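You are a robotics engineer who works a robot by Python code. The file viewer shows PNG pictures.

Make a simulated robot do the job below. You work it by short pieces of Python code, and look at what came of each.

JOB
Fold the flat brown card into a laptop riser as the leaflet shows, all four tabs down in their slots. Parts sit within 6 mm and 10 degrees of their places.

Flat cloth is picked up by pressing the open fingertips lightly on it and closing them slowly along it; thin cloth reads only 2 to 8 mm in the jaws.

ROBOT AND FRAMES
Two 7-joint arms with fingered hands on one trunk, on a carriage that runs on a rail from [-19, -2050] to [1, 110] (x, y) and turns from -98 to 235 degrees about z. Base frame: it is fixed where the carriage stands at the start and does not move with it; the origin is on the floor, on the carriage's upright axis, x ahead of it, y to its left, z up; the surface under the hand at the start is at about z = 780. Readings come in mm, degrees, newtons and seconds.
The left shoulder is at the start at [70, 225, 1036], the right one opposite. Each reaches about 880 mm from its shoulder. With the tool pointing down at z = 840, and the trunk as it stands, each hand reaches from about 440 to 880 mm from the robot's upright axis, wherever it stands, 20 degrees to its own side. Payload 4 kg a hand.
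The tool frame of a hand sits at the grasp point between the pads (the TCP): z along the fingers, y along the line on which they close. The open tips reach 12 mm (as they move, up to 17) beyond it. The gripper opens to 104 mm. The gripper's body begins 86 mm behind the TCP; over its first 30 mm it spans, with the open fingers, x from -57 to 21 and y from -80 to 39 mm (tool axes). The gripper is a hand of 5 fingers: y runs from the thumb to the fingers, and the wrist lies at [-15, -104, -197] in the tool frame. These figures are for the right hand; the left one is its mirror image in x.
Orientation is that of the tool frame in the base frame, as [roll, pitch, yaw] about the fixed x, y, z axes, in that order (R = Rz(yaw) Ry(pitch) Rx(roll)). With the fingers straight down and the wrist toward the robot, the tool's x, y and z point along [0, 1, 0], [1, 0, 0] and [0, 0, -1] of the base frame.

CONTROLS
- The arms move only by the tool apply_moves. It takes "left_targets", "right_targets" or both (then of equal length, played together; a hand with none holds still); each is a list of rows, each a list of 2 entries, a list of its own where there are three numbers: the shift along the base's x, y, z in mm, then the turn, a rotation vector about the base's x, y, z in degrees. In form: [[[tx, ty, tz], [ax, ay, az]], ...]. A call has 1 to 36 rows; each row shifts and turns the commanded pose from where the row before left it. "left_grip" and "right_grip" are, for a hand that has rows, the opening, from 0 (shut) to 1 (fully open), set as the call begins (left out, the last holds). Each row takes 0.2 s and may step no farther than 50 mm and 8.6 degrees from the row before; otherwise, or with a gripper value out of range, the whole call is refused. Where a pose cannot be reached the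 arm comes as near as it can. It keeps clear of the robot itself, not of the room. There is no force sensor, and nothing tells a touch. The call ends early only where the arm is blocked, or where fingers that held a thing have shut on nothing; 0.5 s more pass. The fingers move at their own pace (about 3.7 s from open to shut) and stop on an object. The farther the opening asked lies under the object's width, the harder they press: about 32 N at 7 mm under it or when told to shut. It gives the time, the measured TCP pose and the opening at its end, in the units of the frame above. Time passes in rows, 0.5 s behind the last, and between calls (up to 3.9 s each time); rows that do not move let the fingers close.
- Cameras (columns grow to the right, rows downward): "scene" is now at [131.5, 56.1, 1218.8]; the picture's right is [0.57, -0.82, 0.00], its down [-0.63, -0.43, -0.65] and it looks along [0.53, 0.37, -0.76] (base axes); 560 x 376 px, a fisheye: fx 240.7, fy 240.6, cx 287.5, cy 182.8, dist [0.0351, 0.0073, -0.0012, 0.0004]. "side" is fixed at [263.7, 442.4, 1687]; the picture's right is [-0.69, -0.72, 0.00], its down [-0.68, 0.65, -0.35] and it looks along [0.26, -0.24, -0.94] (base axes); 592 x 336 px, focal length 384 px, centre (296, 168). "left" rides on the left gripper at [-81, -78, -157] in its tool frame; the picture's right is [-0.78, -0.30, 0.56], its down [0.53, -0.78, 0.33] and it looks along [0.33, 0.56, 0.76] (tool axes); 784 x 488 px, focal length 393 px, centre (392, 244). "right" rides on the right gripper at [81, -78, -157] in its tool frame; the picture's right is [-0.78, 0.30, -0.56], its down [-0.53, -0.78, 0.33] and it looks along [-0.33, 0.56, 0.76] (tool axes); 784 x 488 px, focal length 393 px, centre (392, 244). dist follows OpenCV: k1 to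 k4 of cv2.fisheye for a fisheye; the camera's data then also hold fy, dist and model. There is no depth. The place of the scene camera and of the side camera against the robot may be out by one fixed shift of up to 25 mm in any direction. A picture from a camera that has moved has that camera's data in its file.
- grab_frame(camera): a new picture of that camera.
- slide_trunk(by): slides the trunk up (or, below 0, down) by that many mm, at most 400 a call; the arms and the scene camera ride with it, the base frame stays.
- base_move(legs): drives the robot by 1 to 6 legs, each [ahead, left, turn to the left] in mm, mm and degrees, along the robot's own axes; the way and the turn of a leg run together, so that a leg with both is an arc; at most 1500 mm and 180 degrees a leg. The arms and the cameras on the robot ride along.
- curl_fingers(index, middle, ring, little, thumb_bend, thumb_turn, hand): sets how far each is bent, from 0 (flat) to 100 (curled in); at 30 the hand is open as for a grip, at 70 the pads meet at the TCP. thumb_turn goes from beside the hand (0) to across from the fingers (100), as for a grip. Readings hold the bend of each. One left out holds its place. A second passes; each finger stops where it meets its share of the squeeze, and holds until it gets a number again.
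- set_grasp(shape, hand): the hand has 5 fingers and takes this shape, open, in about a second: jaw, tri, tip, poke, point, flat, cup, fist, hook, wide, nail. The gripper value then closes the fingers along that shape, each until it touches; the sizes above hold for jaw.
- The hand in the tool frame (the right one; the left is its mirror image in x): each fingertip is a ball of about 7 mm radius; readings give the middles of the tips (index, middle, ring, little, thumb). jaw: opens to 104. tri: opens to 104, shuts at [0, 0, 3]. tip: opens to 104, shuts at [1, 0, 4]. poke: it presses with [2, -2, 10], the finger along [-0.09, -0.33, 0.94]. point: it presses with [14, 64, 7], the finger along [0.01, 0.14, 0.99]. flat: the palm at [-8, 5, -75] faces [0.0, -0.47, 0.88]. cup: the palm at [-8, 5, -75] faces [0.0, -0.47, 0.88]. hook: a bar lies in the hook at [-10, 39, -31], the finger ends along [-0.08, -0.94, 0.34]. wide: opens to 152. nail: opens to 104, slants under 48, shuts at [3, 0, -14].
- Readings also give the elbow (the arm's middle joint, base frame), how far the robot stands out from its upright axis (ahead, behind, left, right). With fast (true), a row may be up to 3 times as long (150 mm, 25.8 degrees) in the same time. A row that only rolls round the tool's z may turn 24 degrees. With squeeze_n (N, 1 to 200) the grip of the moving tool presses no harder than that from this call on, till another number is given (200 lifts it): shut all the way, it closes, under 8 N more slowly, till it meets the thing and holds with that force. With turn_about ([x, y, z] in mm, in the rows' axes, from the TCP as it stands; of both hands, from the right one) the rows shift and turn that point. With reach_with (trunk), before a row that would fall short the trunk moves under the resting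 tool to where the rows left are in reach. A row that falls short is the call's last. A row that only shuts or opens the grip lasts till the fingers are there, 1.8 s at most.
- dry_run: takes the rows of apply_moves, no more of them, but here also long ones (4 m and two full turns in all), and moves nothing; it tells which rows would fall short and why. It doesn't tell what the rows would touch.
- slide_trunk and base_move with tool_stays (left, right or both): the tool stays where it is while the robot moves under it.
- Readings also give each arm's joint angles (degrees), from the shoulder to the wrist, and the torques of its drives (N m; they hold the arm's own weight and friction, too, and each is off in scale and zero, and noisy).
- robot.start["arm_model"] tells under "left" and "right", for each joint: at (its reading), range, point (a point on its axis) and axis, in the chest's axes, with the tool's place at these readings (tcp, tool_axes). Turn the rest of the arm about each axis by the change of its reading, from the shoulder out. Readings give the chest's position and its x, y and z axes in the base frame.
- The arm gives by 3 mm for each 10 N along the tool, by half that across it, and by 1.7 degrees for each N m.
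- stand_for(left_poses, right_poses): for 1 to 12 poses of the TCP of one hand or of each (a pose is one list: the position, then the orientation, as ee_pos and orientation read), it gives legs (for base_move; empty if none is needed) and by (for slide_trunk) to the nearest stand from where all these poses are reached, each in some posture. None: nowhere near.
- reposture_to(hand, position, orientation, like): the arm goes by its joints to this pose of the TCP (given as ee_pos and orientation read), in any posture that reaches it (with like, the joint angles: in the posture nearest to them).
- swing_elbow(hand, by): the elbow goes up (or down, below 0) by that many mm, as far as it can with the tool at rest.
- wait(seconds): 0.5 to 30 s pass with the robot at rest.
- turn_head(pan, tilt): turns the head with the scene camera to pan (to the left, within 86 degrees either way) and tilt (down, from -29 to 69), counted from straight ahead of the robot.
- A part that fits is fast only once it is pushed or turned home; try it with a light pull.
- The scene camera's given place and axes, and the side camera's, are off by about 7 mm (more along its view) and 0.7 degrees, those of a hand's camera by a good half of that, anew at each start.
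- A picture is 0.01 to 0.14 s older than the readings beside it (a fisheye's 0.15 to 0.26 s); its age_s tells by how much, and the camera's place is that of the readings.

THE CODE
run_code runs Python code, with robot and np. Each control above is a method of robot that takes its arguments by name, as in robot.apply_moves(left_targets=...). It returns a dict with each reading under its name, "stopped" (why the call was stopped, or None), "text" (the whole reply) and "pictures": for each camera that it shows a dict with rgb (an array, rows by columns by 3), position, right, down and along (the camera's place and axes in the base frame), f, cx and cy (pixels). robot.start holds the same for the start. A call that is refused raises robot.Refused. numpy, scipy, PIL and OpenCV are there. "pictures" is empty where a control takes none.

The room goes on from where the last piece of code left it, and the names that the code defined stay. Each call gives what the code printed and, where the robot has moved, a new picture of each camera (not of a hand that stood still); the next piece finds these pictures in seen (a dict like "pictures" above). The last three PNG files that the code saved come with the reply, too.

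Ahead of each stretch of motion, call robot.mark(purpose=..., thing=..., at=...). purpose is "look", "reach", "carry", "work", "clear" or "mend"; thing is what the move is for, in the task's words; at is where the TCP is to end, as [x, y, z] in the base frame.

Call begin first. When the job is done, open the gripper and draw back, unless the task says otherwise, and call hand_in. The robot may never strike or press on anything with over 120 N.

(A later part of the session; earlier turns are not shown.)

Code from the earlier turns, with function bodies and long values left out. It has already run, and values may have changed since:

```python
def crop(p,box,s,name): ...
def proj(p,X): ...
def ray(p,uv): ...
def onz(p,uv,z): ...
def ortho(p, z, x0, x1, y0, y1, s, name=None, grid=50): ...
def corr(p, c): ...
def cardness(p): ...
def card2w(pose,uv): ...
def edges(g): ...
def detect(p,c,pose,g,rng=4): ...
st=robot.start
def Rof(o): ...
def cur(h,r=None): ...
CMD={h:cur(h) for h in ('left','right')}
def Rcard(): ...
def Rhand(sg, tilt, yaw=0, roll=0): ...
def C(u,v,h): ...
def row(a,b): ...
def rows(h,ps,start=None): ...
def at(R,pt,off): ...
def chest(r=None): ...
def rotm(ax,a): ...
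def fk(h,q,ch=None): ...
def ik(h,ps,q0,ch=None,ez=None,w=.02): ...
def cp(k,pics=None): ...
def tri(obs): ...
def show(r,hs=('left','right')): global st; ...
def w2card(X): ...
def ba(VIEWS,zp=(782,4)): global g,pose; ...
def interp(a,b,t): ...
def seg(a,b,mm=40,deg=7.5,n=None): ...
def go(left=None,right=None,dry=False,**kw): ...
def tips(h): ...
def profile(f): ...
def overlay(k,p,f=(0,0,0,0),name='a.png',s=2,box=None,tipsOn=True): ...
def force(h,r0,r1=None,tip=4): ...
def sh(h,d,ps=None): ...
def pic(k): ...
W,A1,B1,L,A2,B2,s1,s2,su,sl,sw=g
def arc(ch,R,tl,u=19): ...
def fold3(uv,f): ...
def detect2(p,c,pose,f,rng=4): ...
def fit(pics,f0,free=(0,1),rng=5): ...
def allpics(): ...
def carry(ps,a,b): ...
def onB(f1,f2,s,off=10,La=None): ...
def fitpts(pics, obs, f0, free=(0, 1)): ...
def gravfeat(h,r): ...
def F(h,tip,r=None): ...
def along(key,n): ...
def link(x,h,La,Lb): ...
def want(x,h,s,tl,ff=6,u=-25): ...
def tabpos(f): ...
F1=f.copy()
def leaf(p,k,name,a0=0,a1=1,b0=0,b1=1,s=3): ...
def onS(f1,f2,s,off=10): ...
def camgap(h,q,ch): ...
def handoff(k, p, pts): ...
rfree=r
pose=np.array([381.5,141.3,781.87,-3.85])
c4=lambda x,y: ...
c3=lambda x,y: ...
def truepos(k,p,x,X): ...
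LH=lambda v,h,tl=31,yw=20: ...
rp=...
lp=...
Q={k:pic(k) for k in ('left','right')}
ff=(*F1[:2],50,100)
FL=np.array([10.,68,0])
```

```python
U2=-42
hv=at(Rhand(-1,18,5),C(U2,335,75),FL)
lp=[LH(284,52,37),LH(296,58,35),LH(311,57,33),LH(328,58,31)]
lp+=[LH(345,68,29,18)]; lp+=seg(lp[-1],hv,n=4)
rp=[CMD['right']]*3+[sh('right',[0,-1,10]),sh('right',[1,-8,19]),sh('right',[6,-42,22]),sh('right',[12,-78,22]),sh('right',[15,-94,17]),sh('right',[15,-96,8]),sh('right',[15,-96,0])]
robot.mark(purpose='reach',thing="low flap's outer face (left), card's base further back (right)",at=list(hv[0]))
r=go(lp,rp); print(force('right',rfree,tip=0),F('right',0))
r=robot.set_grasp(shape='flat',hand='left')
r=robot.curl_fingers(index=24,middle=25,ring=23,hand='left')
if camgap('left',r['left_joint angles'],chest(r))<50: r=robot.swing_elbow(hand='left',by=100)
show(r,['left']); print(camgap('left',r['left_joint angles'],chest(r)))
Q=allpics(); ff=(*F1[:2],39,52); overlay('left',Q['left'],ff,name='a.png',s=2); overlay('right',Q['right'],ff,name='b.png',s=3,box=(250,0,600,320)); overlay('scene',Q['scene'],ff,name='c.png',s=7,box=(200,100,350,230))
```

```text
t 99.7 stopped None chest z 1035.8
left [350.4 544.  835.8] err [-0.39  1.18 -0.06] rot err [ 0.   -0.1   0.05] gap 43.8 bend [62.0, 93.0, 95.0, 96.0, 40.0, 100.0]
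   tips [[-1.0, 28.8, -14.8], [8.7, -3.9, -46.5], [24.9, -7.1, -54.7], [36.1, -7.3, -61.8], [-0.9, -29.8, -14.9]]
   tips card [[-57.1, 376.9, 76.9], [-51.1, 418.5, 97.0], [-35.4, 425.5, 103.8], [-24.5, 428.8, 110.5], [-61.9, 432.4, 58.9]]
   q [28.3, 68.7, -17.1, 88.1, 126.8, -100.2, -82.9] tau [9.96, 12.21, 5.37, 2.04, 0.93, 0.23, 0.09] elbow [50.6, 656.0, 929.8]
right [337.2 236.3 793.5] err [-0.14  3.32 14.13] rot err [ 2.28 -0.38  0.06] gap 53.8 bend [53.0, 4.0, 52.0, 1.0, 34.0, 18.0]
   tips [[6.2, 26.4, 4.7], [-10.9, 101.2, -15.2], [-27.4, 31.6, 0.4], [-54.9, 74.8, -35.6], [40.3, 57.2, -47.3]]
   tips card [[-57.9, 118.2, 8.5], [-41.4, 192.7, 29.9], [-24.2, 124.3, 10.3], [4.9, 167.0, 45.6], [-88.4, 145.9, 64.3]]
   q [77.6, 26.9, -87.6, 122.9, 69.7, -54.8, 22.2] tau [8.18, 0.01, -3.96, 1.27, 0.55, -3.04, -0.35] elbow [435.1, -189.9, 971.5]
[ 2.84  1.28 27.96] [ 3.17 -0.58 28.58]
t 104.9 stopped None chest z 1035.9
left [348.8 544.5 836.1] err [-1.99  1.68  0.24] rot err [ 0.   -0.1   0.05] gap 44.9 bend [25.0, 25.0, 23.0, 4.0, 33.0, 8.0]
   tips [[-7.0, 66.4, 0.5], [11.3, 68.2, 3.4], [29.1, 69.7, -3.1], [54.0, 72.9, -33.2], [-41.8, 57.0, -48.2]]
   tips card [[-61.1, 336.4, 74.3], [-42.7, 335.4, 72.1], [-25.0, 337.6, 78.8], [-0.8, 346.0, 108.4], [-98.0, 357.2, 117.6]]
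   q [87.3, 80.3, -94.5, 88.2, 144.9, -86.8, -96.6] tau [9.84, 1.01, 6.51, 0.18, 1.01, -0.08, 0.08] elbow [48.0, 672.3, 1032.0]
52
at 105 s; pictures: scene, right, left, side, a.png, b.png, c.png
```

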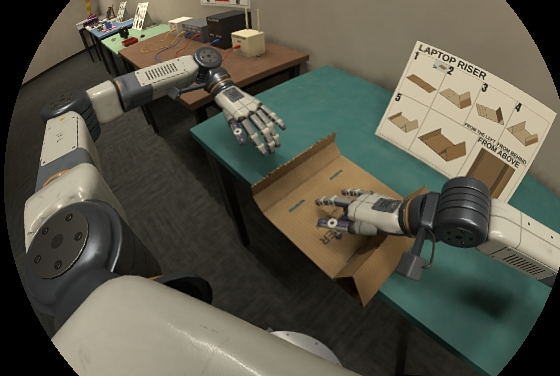

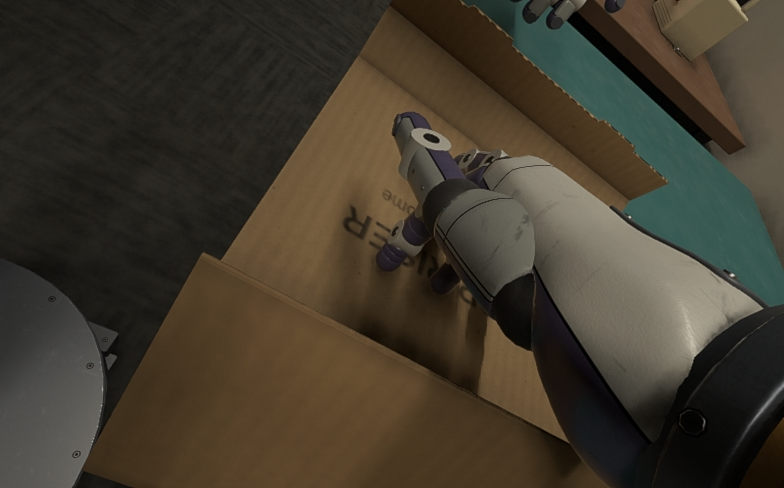

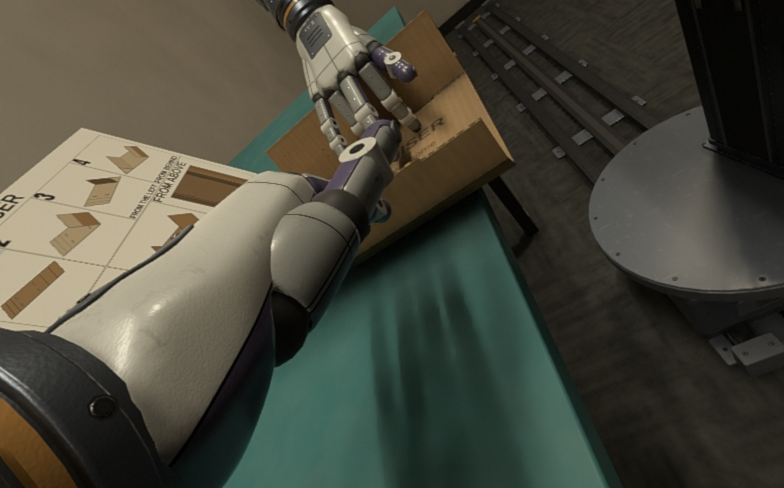

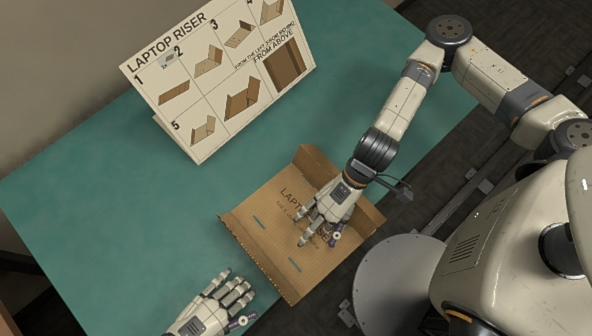

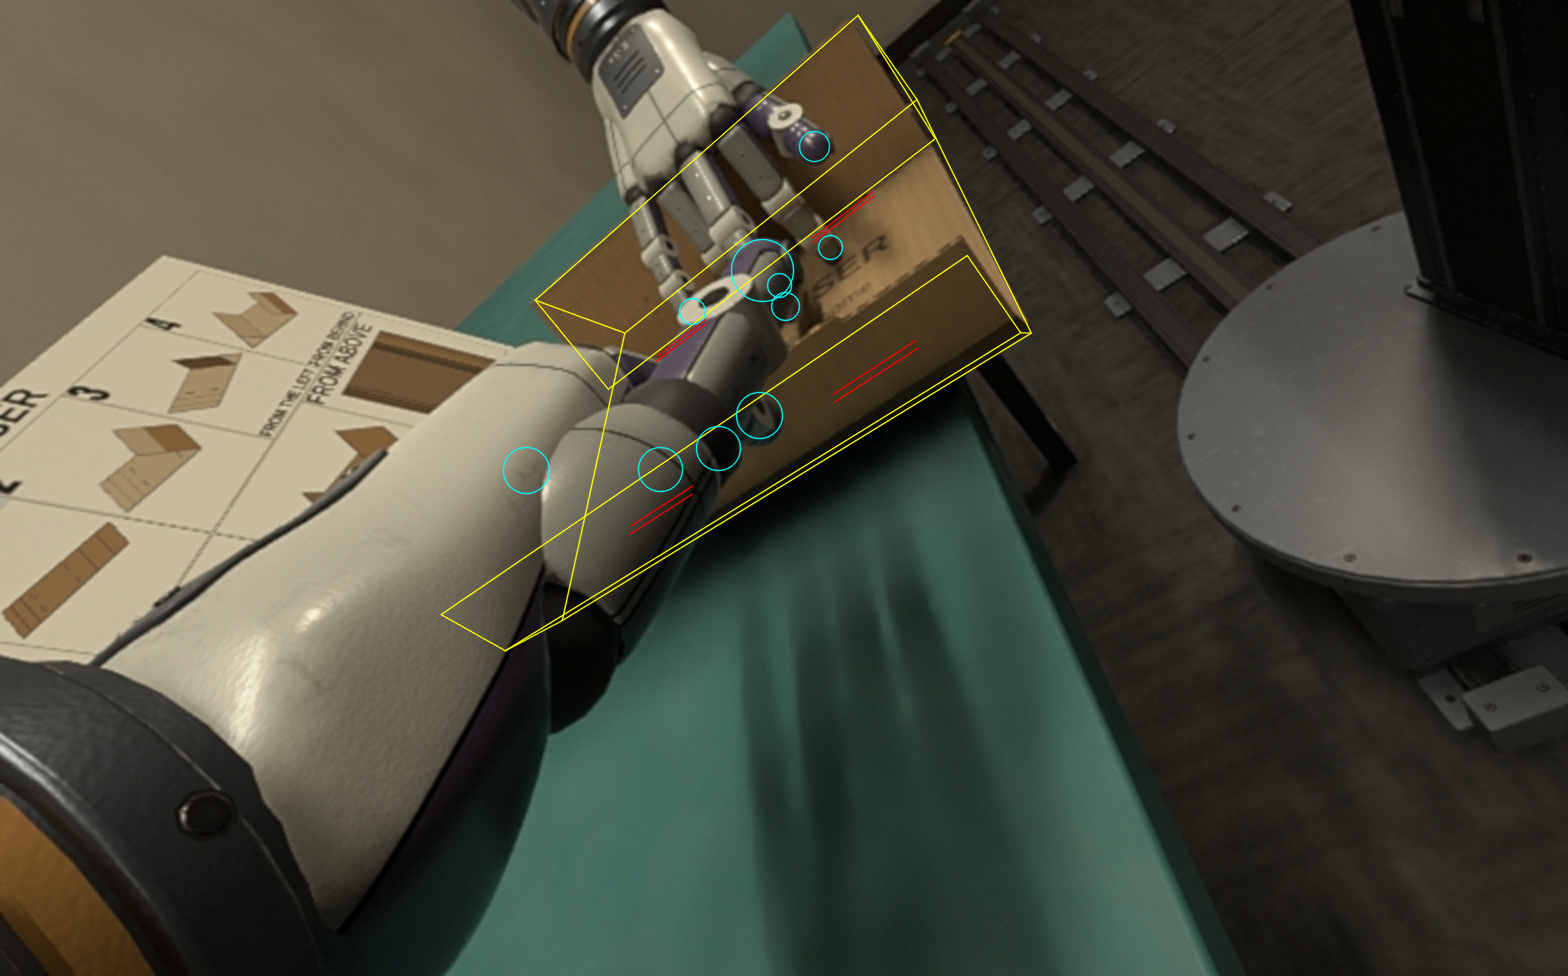

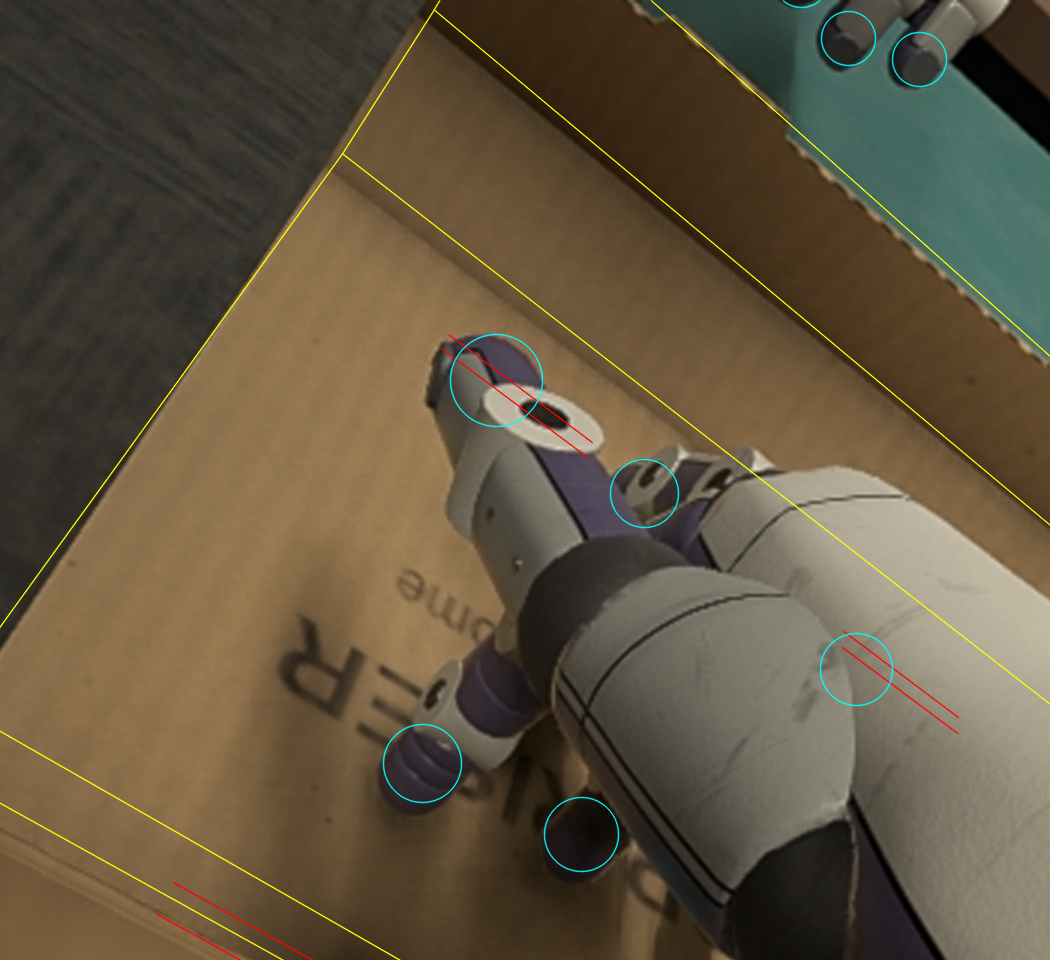

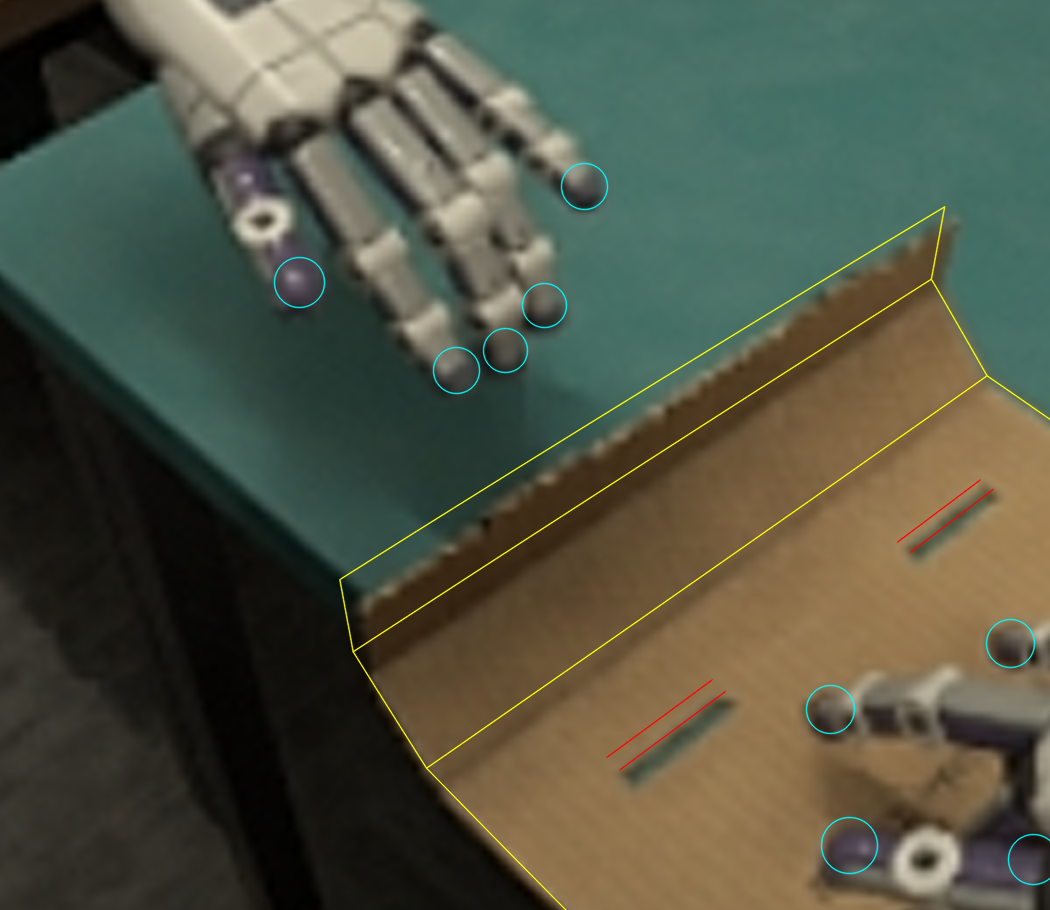

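```python
pose=pose+[0,-5,0,0]
pose,f=fit({k:Q[k] for k in ('scene','side','right')},(*F1[:2],38,56),free=(2,3),rng=4)
show(st)
FL=np.array([11.,68,2.])
LF=lambda vh,tl: at(Rhand(-1,tl,5),C(U2,*vh),FL)
key=np.array([(f[2],f[3],26,20),(55,69,26,21),(70,81,26,21),(83,93,26,20),(94,100,25.5,18),(118,103,24,10)])
lp=[LF([328,60],19),LF(onS(f[2],f[3],26,15),20)]+[LF(onS(f1,f2,s,9),tl) for f1,f2,s,tl in along(key,11)]
robot.mark(purpose='work',thing="card's low flap: curl it over toward its slots",at=list(lp[-1][0]))
r=go(lp,None); print(F('left',1),F('right',0))
Q=allpics(); ff=(*F1[:2],116,100); overlay('left',Q['left'],ff,name='a.png',s=3,box=(300,60,700,400)); overlay('right',Q['right'],ff,name='b.png',s=3,box=(250,0,700,320)); overlay('scene',Q['scene'],ff,name='c.png',s=7,box=(220,110,370,240))
```

```text
{'scene': 55, 'side': 45, 'right': 31} rms 1.34 pose [385.38 136.95 781.87  -2.61] fold [124.34 124.84  42.62  52.46] profile [[76.0, 3.4], [49.6, 72.7], [0.0, 0.0], [271.2, 0.0], [301.8, 28.2], [298.8, 62.2]]
t 104.9 stopped None chest z 1035.9
left [348.8 544.5 836.1] err [-1.99  1.68  0.24] rot err [ 0.   -0.1   0.05] gap 44.9 bend [25.0, 25.0, 23.0, 4.0, 33.0, 8.0]
   tips [[-7.0, 66.4, 0.5], [11.3, 68.2, 3.4], [29.1, 69.7, -3.1], [54.0, 72.9, -33.2], [-41.8, 57.0, -48.2]]
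   tips card [[-57.9, 341.8, 74.3], [-39.5, 340.4, 72.1], [-21.8, 342.2, 78.8], [2.6, 350.1, 108.4], [-94.3, 363.4, 117.6]]
   q [87.3, 80.3, -94.5, 88.2, 144.9, -86.8, -96.6] tau [9.84, 1.01, 6.51, 0.18, 1.01, -0.08, 0.08] elbow [48.0, 672.3, 1032.0]
right [337.3 236.1 793.4] err [-0.04  3.12 14.03] rot err [ 2.48 -0.29  0.14] gap 53.7 bend [53.0, 4.0, 52.0, 1.0, 34.0, 18.0]
   tips [[6.5, 28.2, 4.9], [-10.9, 101.2, -15.2], [-27.4, 31.6, 0.4], [-54.9, 74.8, -35.6], [40.3, 57.2, -47.3]]
   tips card [[-59.7, 125.2, 8.4], [-41.3, 197.4, 30.1], [-25.6, 128.8, 10.2], [4.5, 170.7, 45.6], [-89.2, 151.5, 64.5]]
   q [77.8, 27.1, -87.8, 123.0, 69.7, -54.3, 22.2] tau [9.15, -0.7, -4.43, 1.15, 0.55, -3.15, -0.27] elbow [435.3, -189.6, 971.6]
t 107.9 stopped None chest z 1036.0
left [342.2 433.4 802.4] err [2.2  0.33 2.61] rot err [-0.78 -0.43  0.01] gap 44.9 bend [24.0, 24.0, 23.0, 4.0, 33.0, 9.0]
   tips [[-7.0, 66.4, 0.5], [10.3, 69.1, 3.3], [29.1, 69.7, -3.1], [54.0, 72.9, -33.2], [-41.8, 57.0, -48.2]]
   tips card [[-58.0, 228.5, 32.4], [-40.5, 226.8, 30.3], [-21.8, 229.1, 36.8], [2.5, 233.7, 67.2], [-94.6, 243.7, 78.3]]
   q [87.1, 79.8, -97.6, 111.4, 133.5, -65.4, -80.7] tau [8.0, 0.23, 4.19, -0.09, -0.3, -0.02, 0.04] elbow [52.5, 671.6, 1029.5]
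[-0.23 -0.15  6.01] [ 2.97 -0.87 28.83]
at 108 s; pictures: scene, left, side, a.png, b.png, c.png
```

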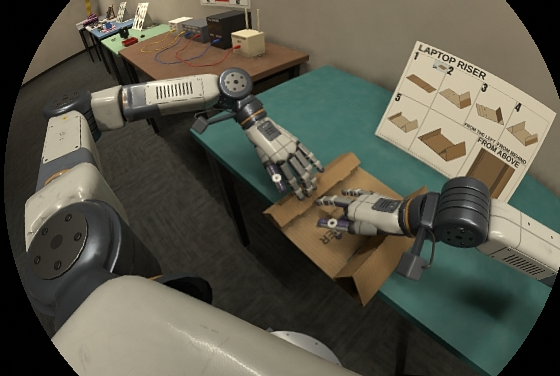

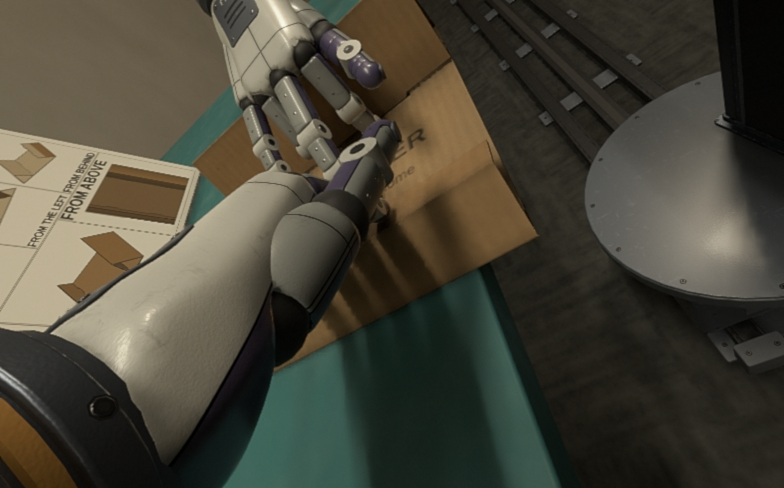

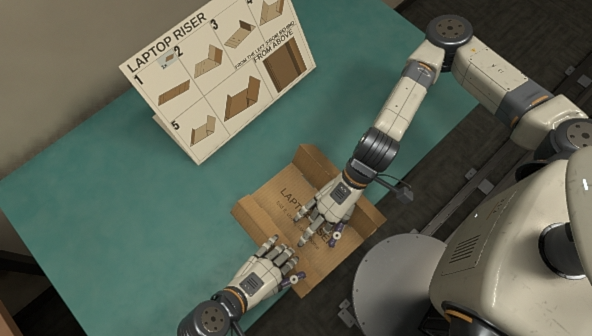

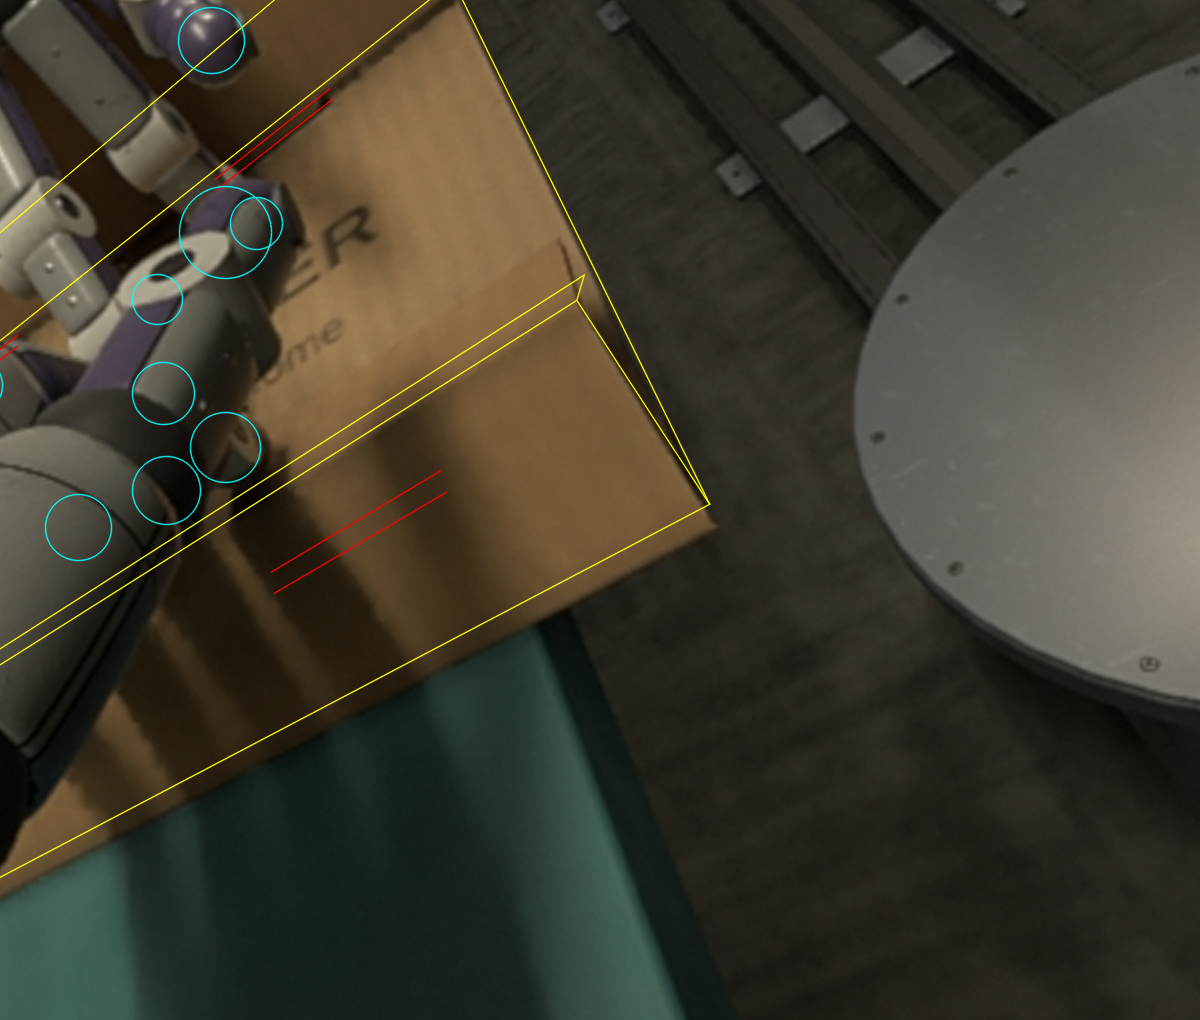

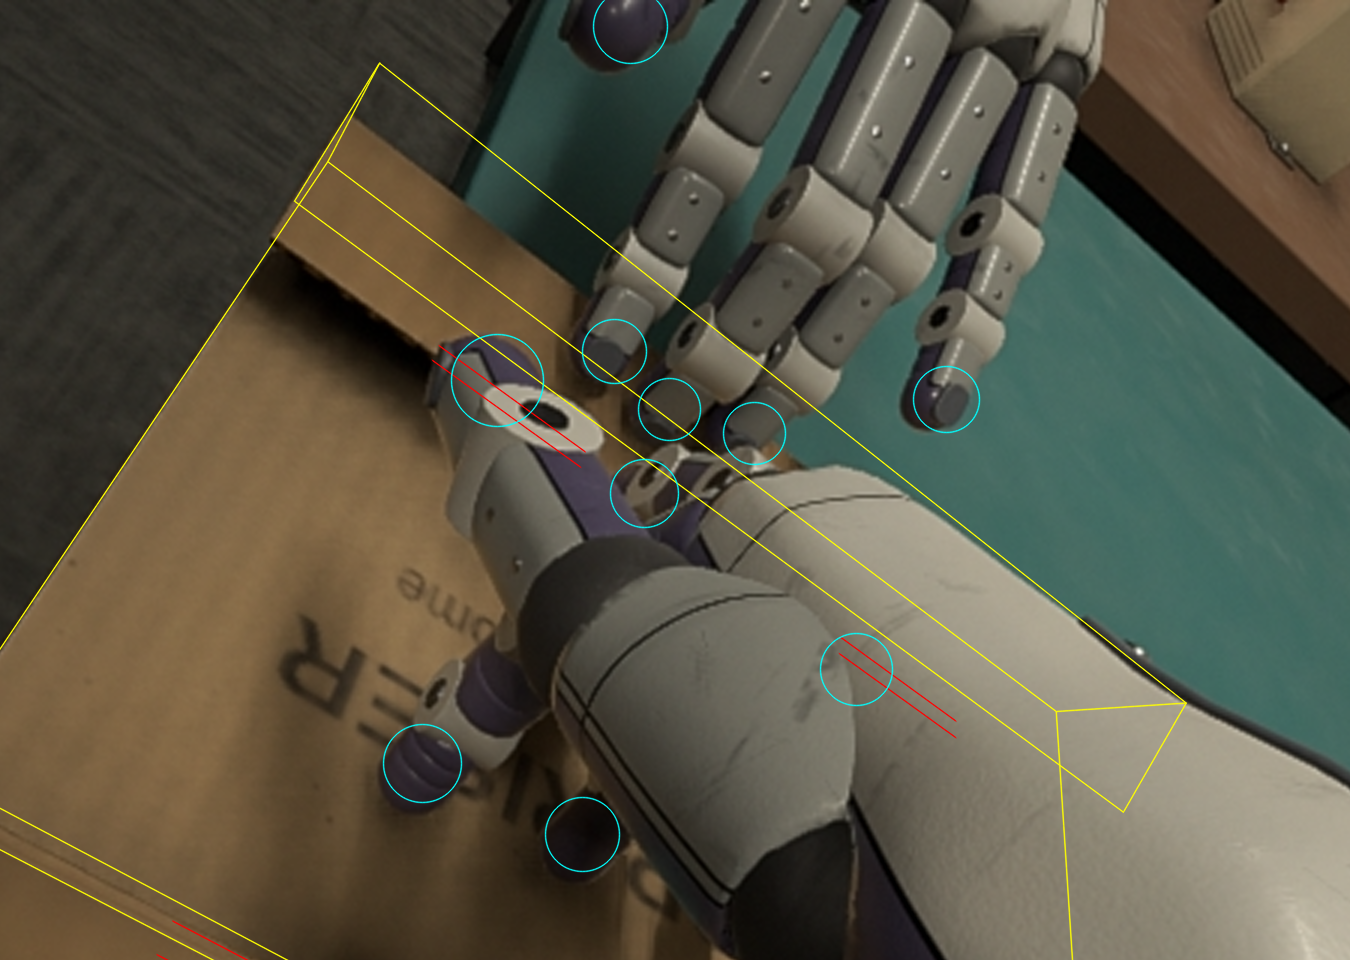

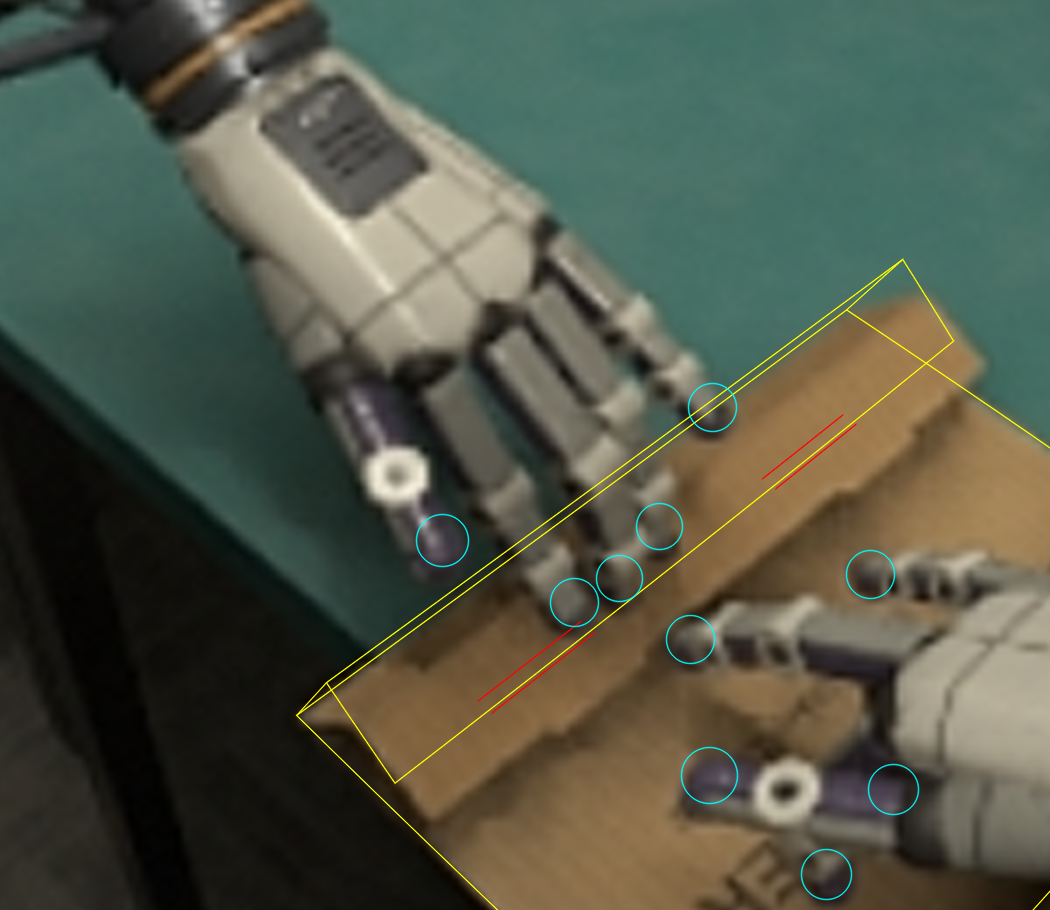

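```python
cs=lambda x,y:(220+x/7,110+y/7); cl=lambda x,y:(300+x/3,60+y/3); cr=lambda x,y:(250+x/3,y/3)
obs=[('scene',-1,3,cs(297,717)),('scene',-1,4,cs(358,733)),('scene',-1,5,cs(433,822)),('scene',1,5,cs(988,366)),('scene',1,4,cs(925,295)),('scene',-1,2,(363,310)),('right',-1,4,cr(351,118)),('right',-1,5,cr(271,238)),('right',-1,1,(203,253)),('left',-1,3,cl(714,523)),('left',-1,4,cl(575,297)),('left',-1,5,cl(560,239)),('side',1,3,(230.5,210))]
pose_,f=fitpts(Q,obs,(*F1[:2],135,75),free=(2,3))
def tab2(f): pf=profile(f); t=pf[4]+(pf[5]-pf[4])*37/B2; return np.array([L-t[0],t[1]])
pf=profile(f); e=(pf[5]-pf[4])/B2; pp,R=cur('left'); print(tab2(f))
for m in w2card(pp+R.apply(tips('left')[:3])): d=m[1:]-pf[4]; print(m,d@e,d[0]*e[1]-d[1]*e[0])
```

```text
res [ 0.5 -0.2 -0.2 -1.9 -0.1 -0.4  0.3  0.3  0.5 -0.4  0.4 -4.4 -0.5  0.2 -0.5  0.8  0.  -1.4 -1.2 -2.4 -0.1 -1.2  0.3 -0.7  0.4  1. ] 
pose [384.9  135.47 781.87  -2.83] fold [124.34 124.84 134.37  69.77] [[76.0, 3.4], [49.6, 72.7], [0.0, 0.0], [271.2, 0.0], [242.1, 29.7], [210.9, 15.7]]
[62.84 14.58]
[-57.99 228.49  32.43] 11.321031642991068 8.048647386874178
[-40.47 226.83  30.31] 13.697285806718183 6.7866417557218295
[-21.84 229.08  36.84] 8.97657225105818 11.826678254526481
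at 108 s; pictures: none, as the robot has not moved
```

```python
pose=pose_
r=robot.curl_fingers(middle=20,hand='right')
mc=w2card(CMD['left'][0]+CMD['left'][1].apply(FL)); print(mc); U2=mc[0]
lp=[LF([223.5,26],10),LF([219,24],10),LF([215,21.5],9),LF([214.5,17.5],8),LF([215.5,13.5],7)]
robot.mark(purpose='work',thing="card's low flap: tabs to their slots",at=list(lp[-1][0]))
r=go(lp,None); show(st,['right']); print(F('left',1),F('right',0))
Q=allpics(); ff=(*F1[:2],145,73); overlay('left',Q['left'],ff,name='a.png',s=3,box=(300,60,700,400)); overlay('right',Q['right'],ff,name='b.png',s=3,box=(250,0,700,320)); overlay('scene',Q['scene'],ff,name='c.png',s=7,box=(220,110,370,240))
```

```text
[-42.47 228.99  27.76]
t 111.3 stopped None chest z 1036.0
left [340.9 418.2 789.9] err [ 1.33 -1.88  0.83] rot err [-0.59 -0.42 -0.17] gap 43.4 bend [21.0, 23.0, 23.0, 4.0, 33.0, 9.0]
   tips [[-7.6, 69.9, -2.9], [11.1, 71.3, 2.6], [29.1, 69.7, -3.1], [54.0, 72.9, -33.2], [-41.8, 57.0, -48.2]]
   tips card [[-59.8, 210.9, 20.1], [-40.9, 210.4, 15.0], [-23.2, 214.2, 20.5], [1.3, 217.1, 51.0], [-95.7, 226.7, 63.1]]
   q [86.7, 78.1, -98.0, 114.0, 128.6, -63.0, -76.5] tau [8.73, 1.53, 4.58, 0.45, -0.23, -0.26, 0.07] elbow [61.6, 672.3, 1032.6]
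t 111.3 stopped None chest z 1036.0
right [337.2 235.8 793.4] err [-0.14  2.82 14.03] rot err [ 2.48 -0.29  0.14] gap 53.5 bend [53.0, 20.0, 52.0, 1.0, 34.0, 21.0]
   tips [[6.5, 28.2, 4.9], [-10.9, 75.7, 0.4], [-27.4, 31.6, 0.4], [-54.9, 74.8, -35.6], [40.3, 57.2, -47.3]]
   tips card [[-59.8, 126.1, 8.4], [-42.7, 173.7, 13.5], [-25.7, 129.9, 10.2], [4.2, 172.0, 45.6], [-89.5, 152.3, 64.5]]
   q [77.8, 27.1, -87.9, 123.0, 69.7, -54.3, 22.2] tau [8.82, -0.69, -4.24, 1.05, 0.43, -3.15, -0.35] elbow [435.3, -189.6, 971.6]
[ 0.9  -1.7   4.15] [ 2.82 -1.34 29.25]
at 112 s; pictures: scene, left, side, a.png, b.png, c.png
```

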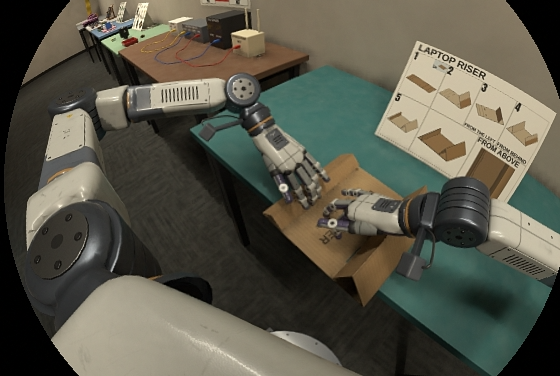

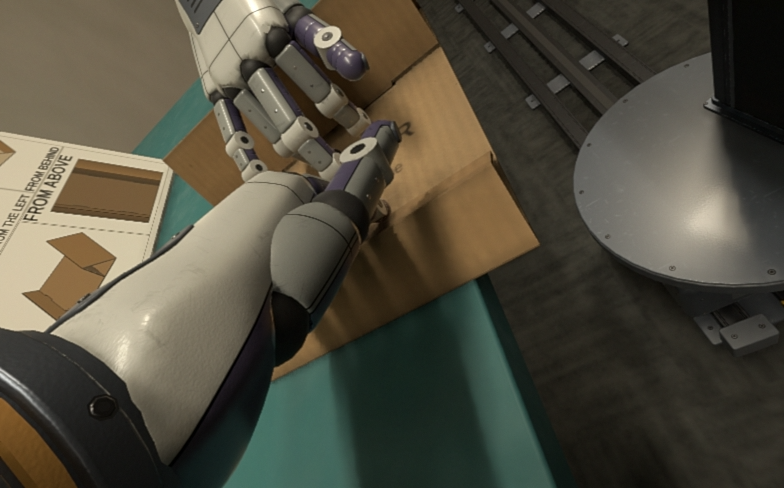

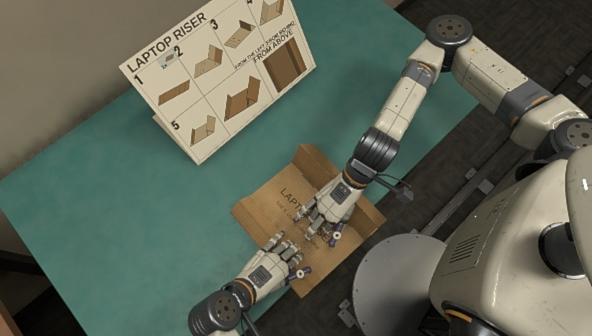

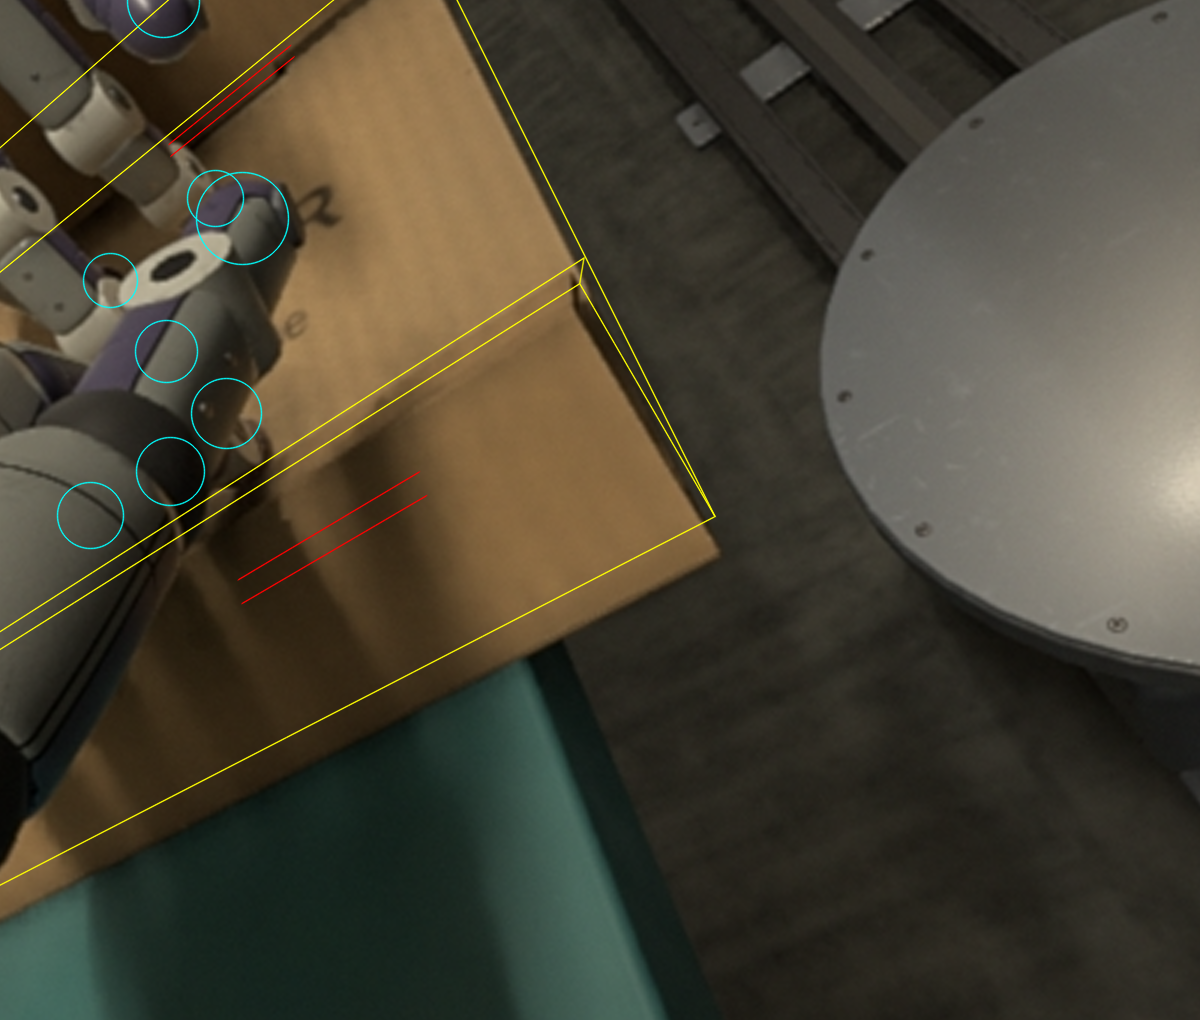

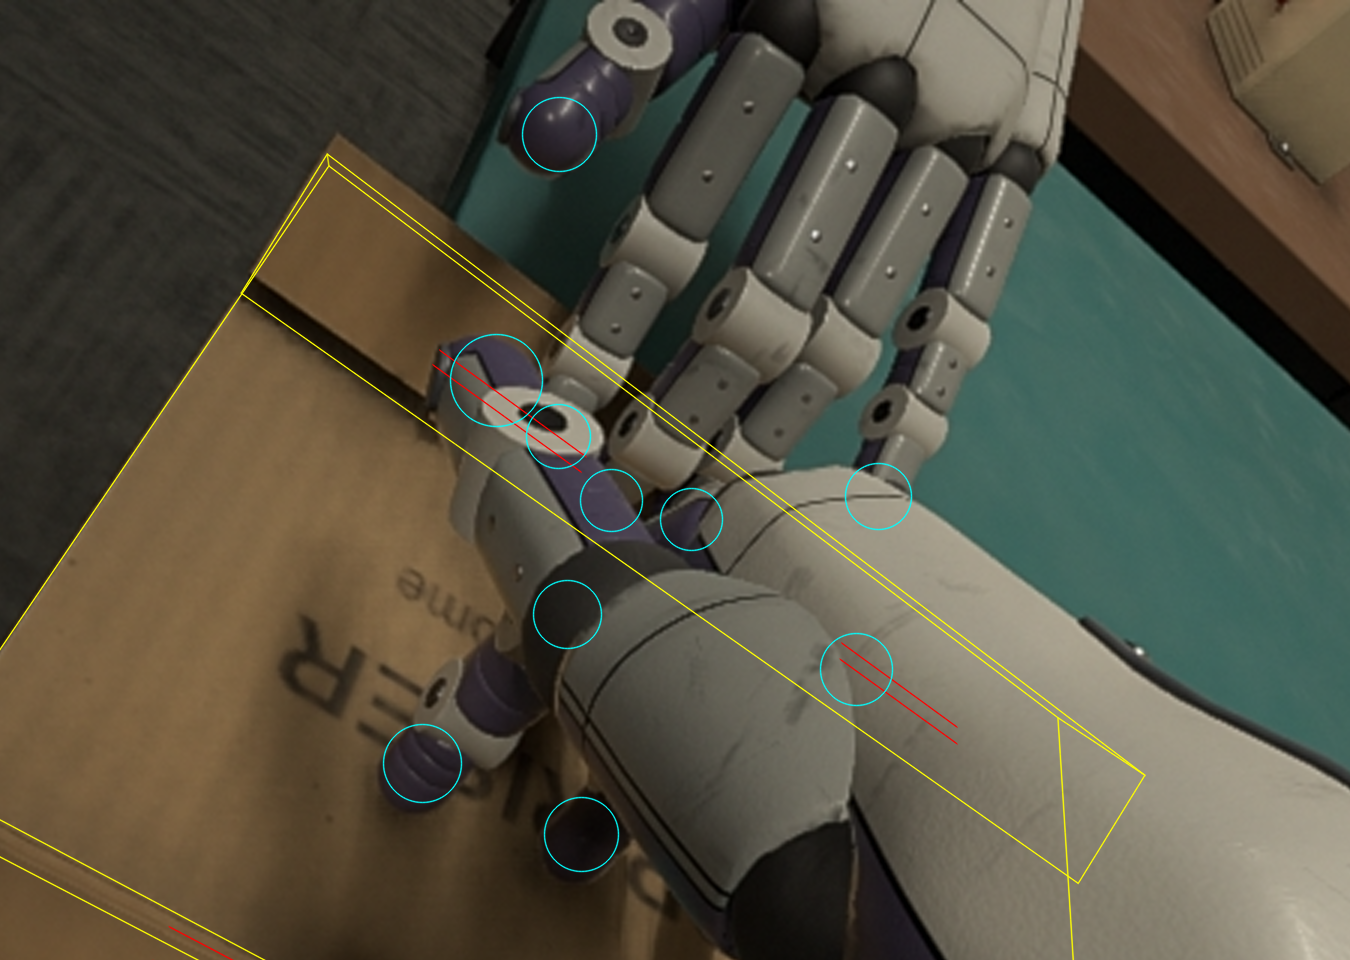

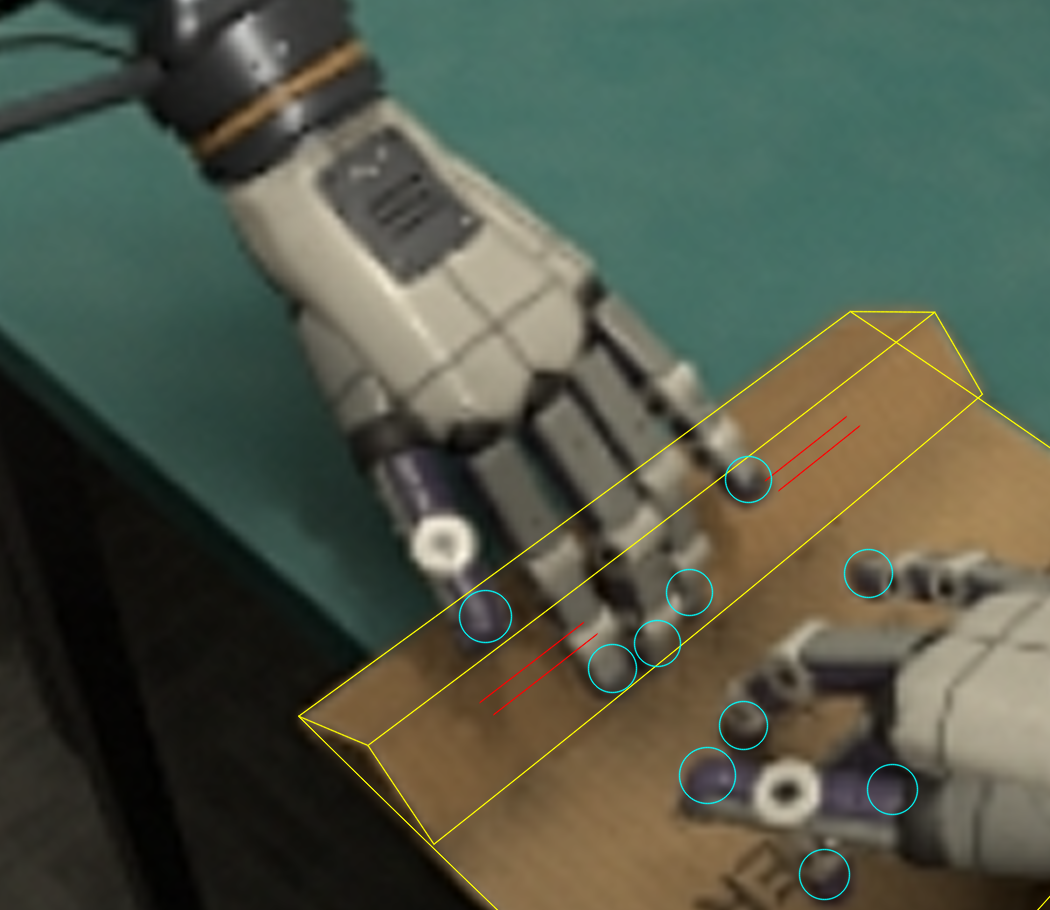

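```python
allpics()
print(Q.keys())
print(pose,F1)
```

```text
dict_keys(['scene', 'side', 'left', 'right'])
[384.9  135.47 781.87  -2.83] [124.34 124.84   0.     0.  ]
at 112 s; pictures: none, as the robot has not moved
```

```python
Q=allpics()
f=np.array([F1[0],F1[1],143,72])
overlay('scene',Q['scene'],f,'a.png',7,(220,110,370,240))
overlay('left',Q['left'],f,'b.png',2)
overlay('right',Q['right'],f,'c.png',2)
show(st)
print(F('left',FL))
```

```text
t 111.3 stopped None chest z 1036.0
left [340.9 418.2 789.9] err [ 1.33 -1.88  0.83] rot err [-0.59 -0.42 -0.17] gap 43.4 bend [21.0, 23.0, 23.0, 4.0, 33.0, 9.0]
   tips [[-7.6, 69.9, -2.9], [11.1, 71.3, 2.6], [29.1, 69.7, -3.1], [54.0, 72.9, -33.2], [-41.8, 57.0, -48.2]]
   tips card [[-59.8, 210.9, 20.1], [-40.9, 210.4, 15.0], [-23.2, 214.2, 20.5], [1.3, 217.1, 51.0], [-95.7, 226.7, 63.1]]
   q [86.7, 78.1, -98.0, 114.0, 128.6, -63.0, -76.5] tau [8.73, 1.53, 4.58, 0.45, -0.23, -0.26, 0.07] elbow [61.6, 672.3, 1032.6]
right [337.2 235.8 793.4] err [-0.14  2.82 14.03] rot err [ 2.48 -0.29  0.14] gap 53.5 bend [53.0, 20.0, 52.0, 1.0, 34.0, 21.0]
   tips [[6.5, 28.2, 4.9], [-10.9, 75.7, 0.4], [-27.4, 31.6, 0.4], [-54.9, 74.8, -35.6], [40.3, 57.2, -47.3]]
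   tips card [[-59.8, 126.1, 8.4], [-42.7, 173.7, 13.5], [-25.7, 129.9, 10.2], [4.2, 172.0, 45.6], [-89.5, 152.3, 64.5]]
   q [77.8, 27.1, -87.9, 123.0, 69.7, -54.3, 22.2] tau [8.82, -0.69, -4.24, 1.05, 0.43, -3.15, -0.35] elbow [435.3, -189.6, 971.6]
Traceback (most recent call last):
  File "code61", line 8, in <module>
    print(F('left',FL))
          ~^^^^^^^^^^^
  File "code27", line 28, in F
    r=r or st; return force(h,{h+'_joint torques':gravfeat(h,r)@MG[h][:6]+MG[h][6:]},r,tip)
                      ~~~~~^^^^^^^^^^^^^^^^^^^^^^^^^^^^^^^^^^^^^^^^^^^^^^^^^^^^^^^^^^^^^^^^
  File "code12", line 4, in force
    p,R,pts,axs=fk(h,r1[h+'_joint angles'],chest(r1)); X=p+R@np.array(r1[h+'_fingertips'][tip])
                                                                      ~~~~~~~~~~~~~~~~~~~^^^^^
TypeError: only integer scalar arrays can be converted to a scalar index
at 112 s; pictures: a.png, b.png, c.png
```

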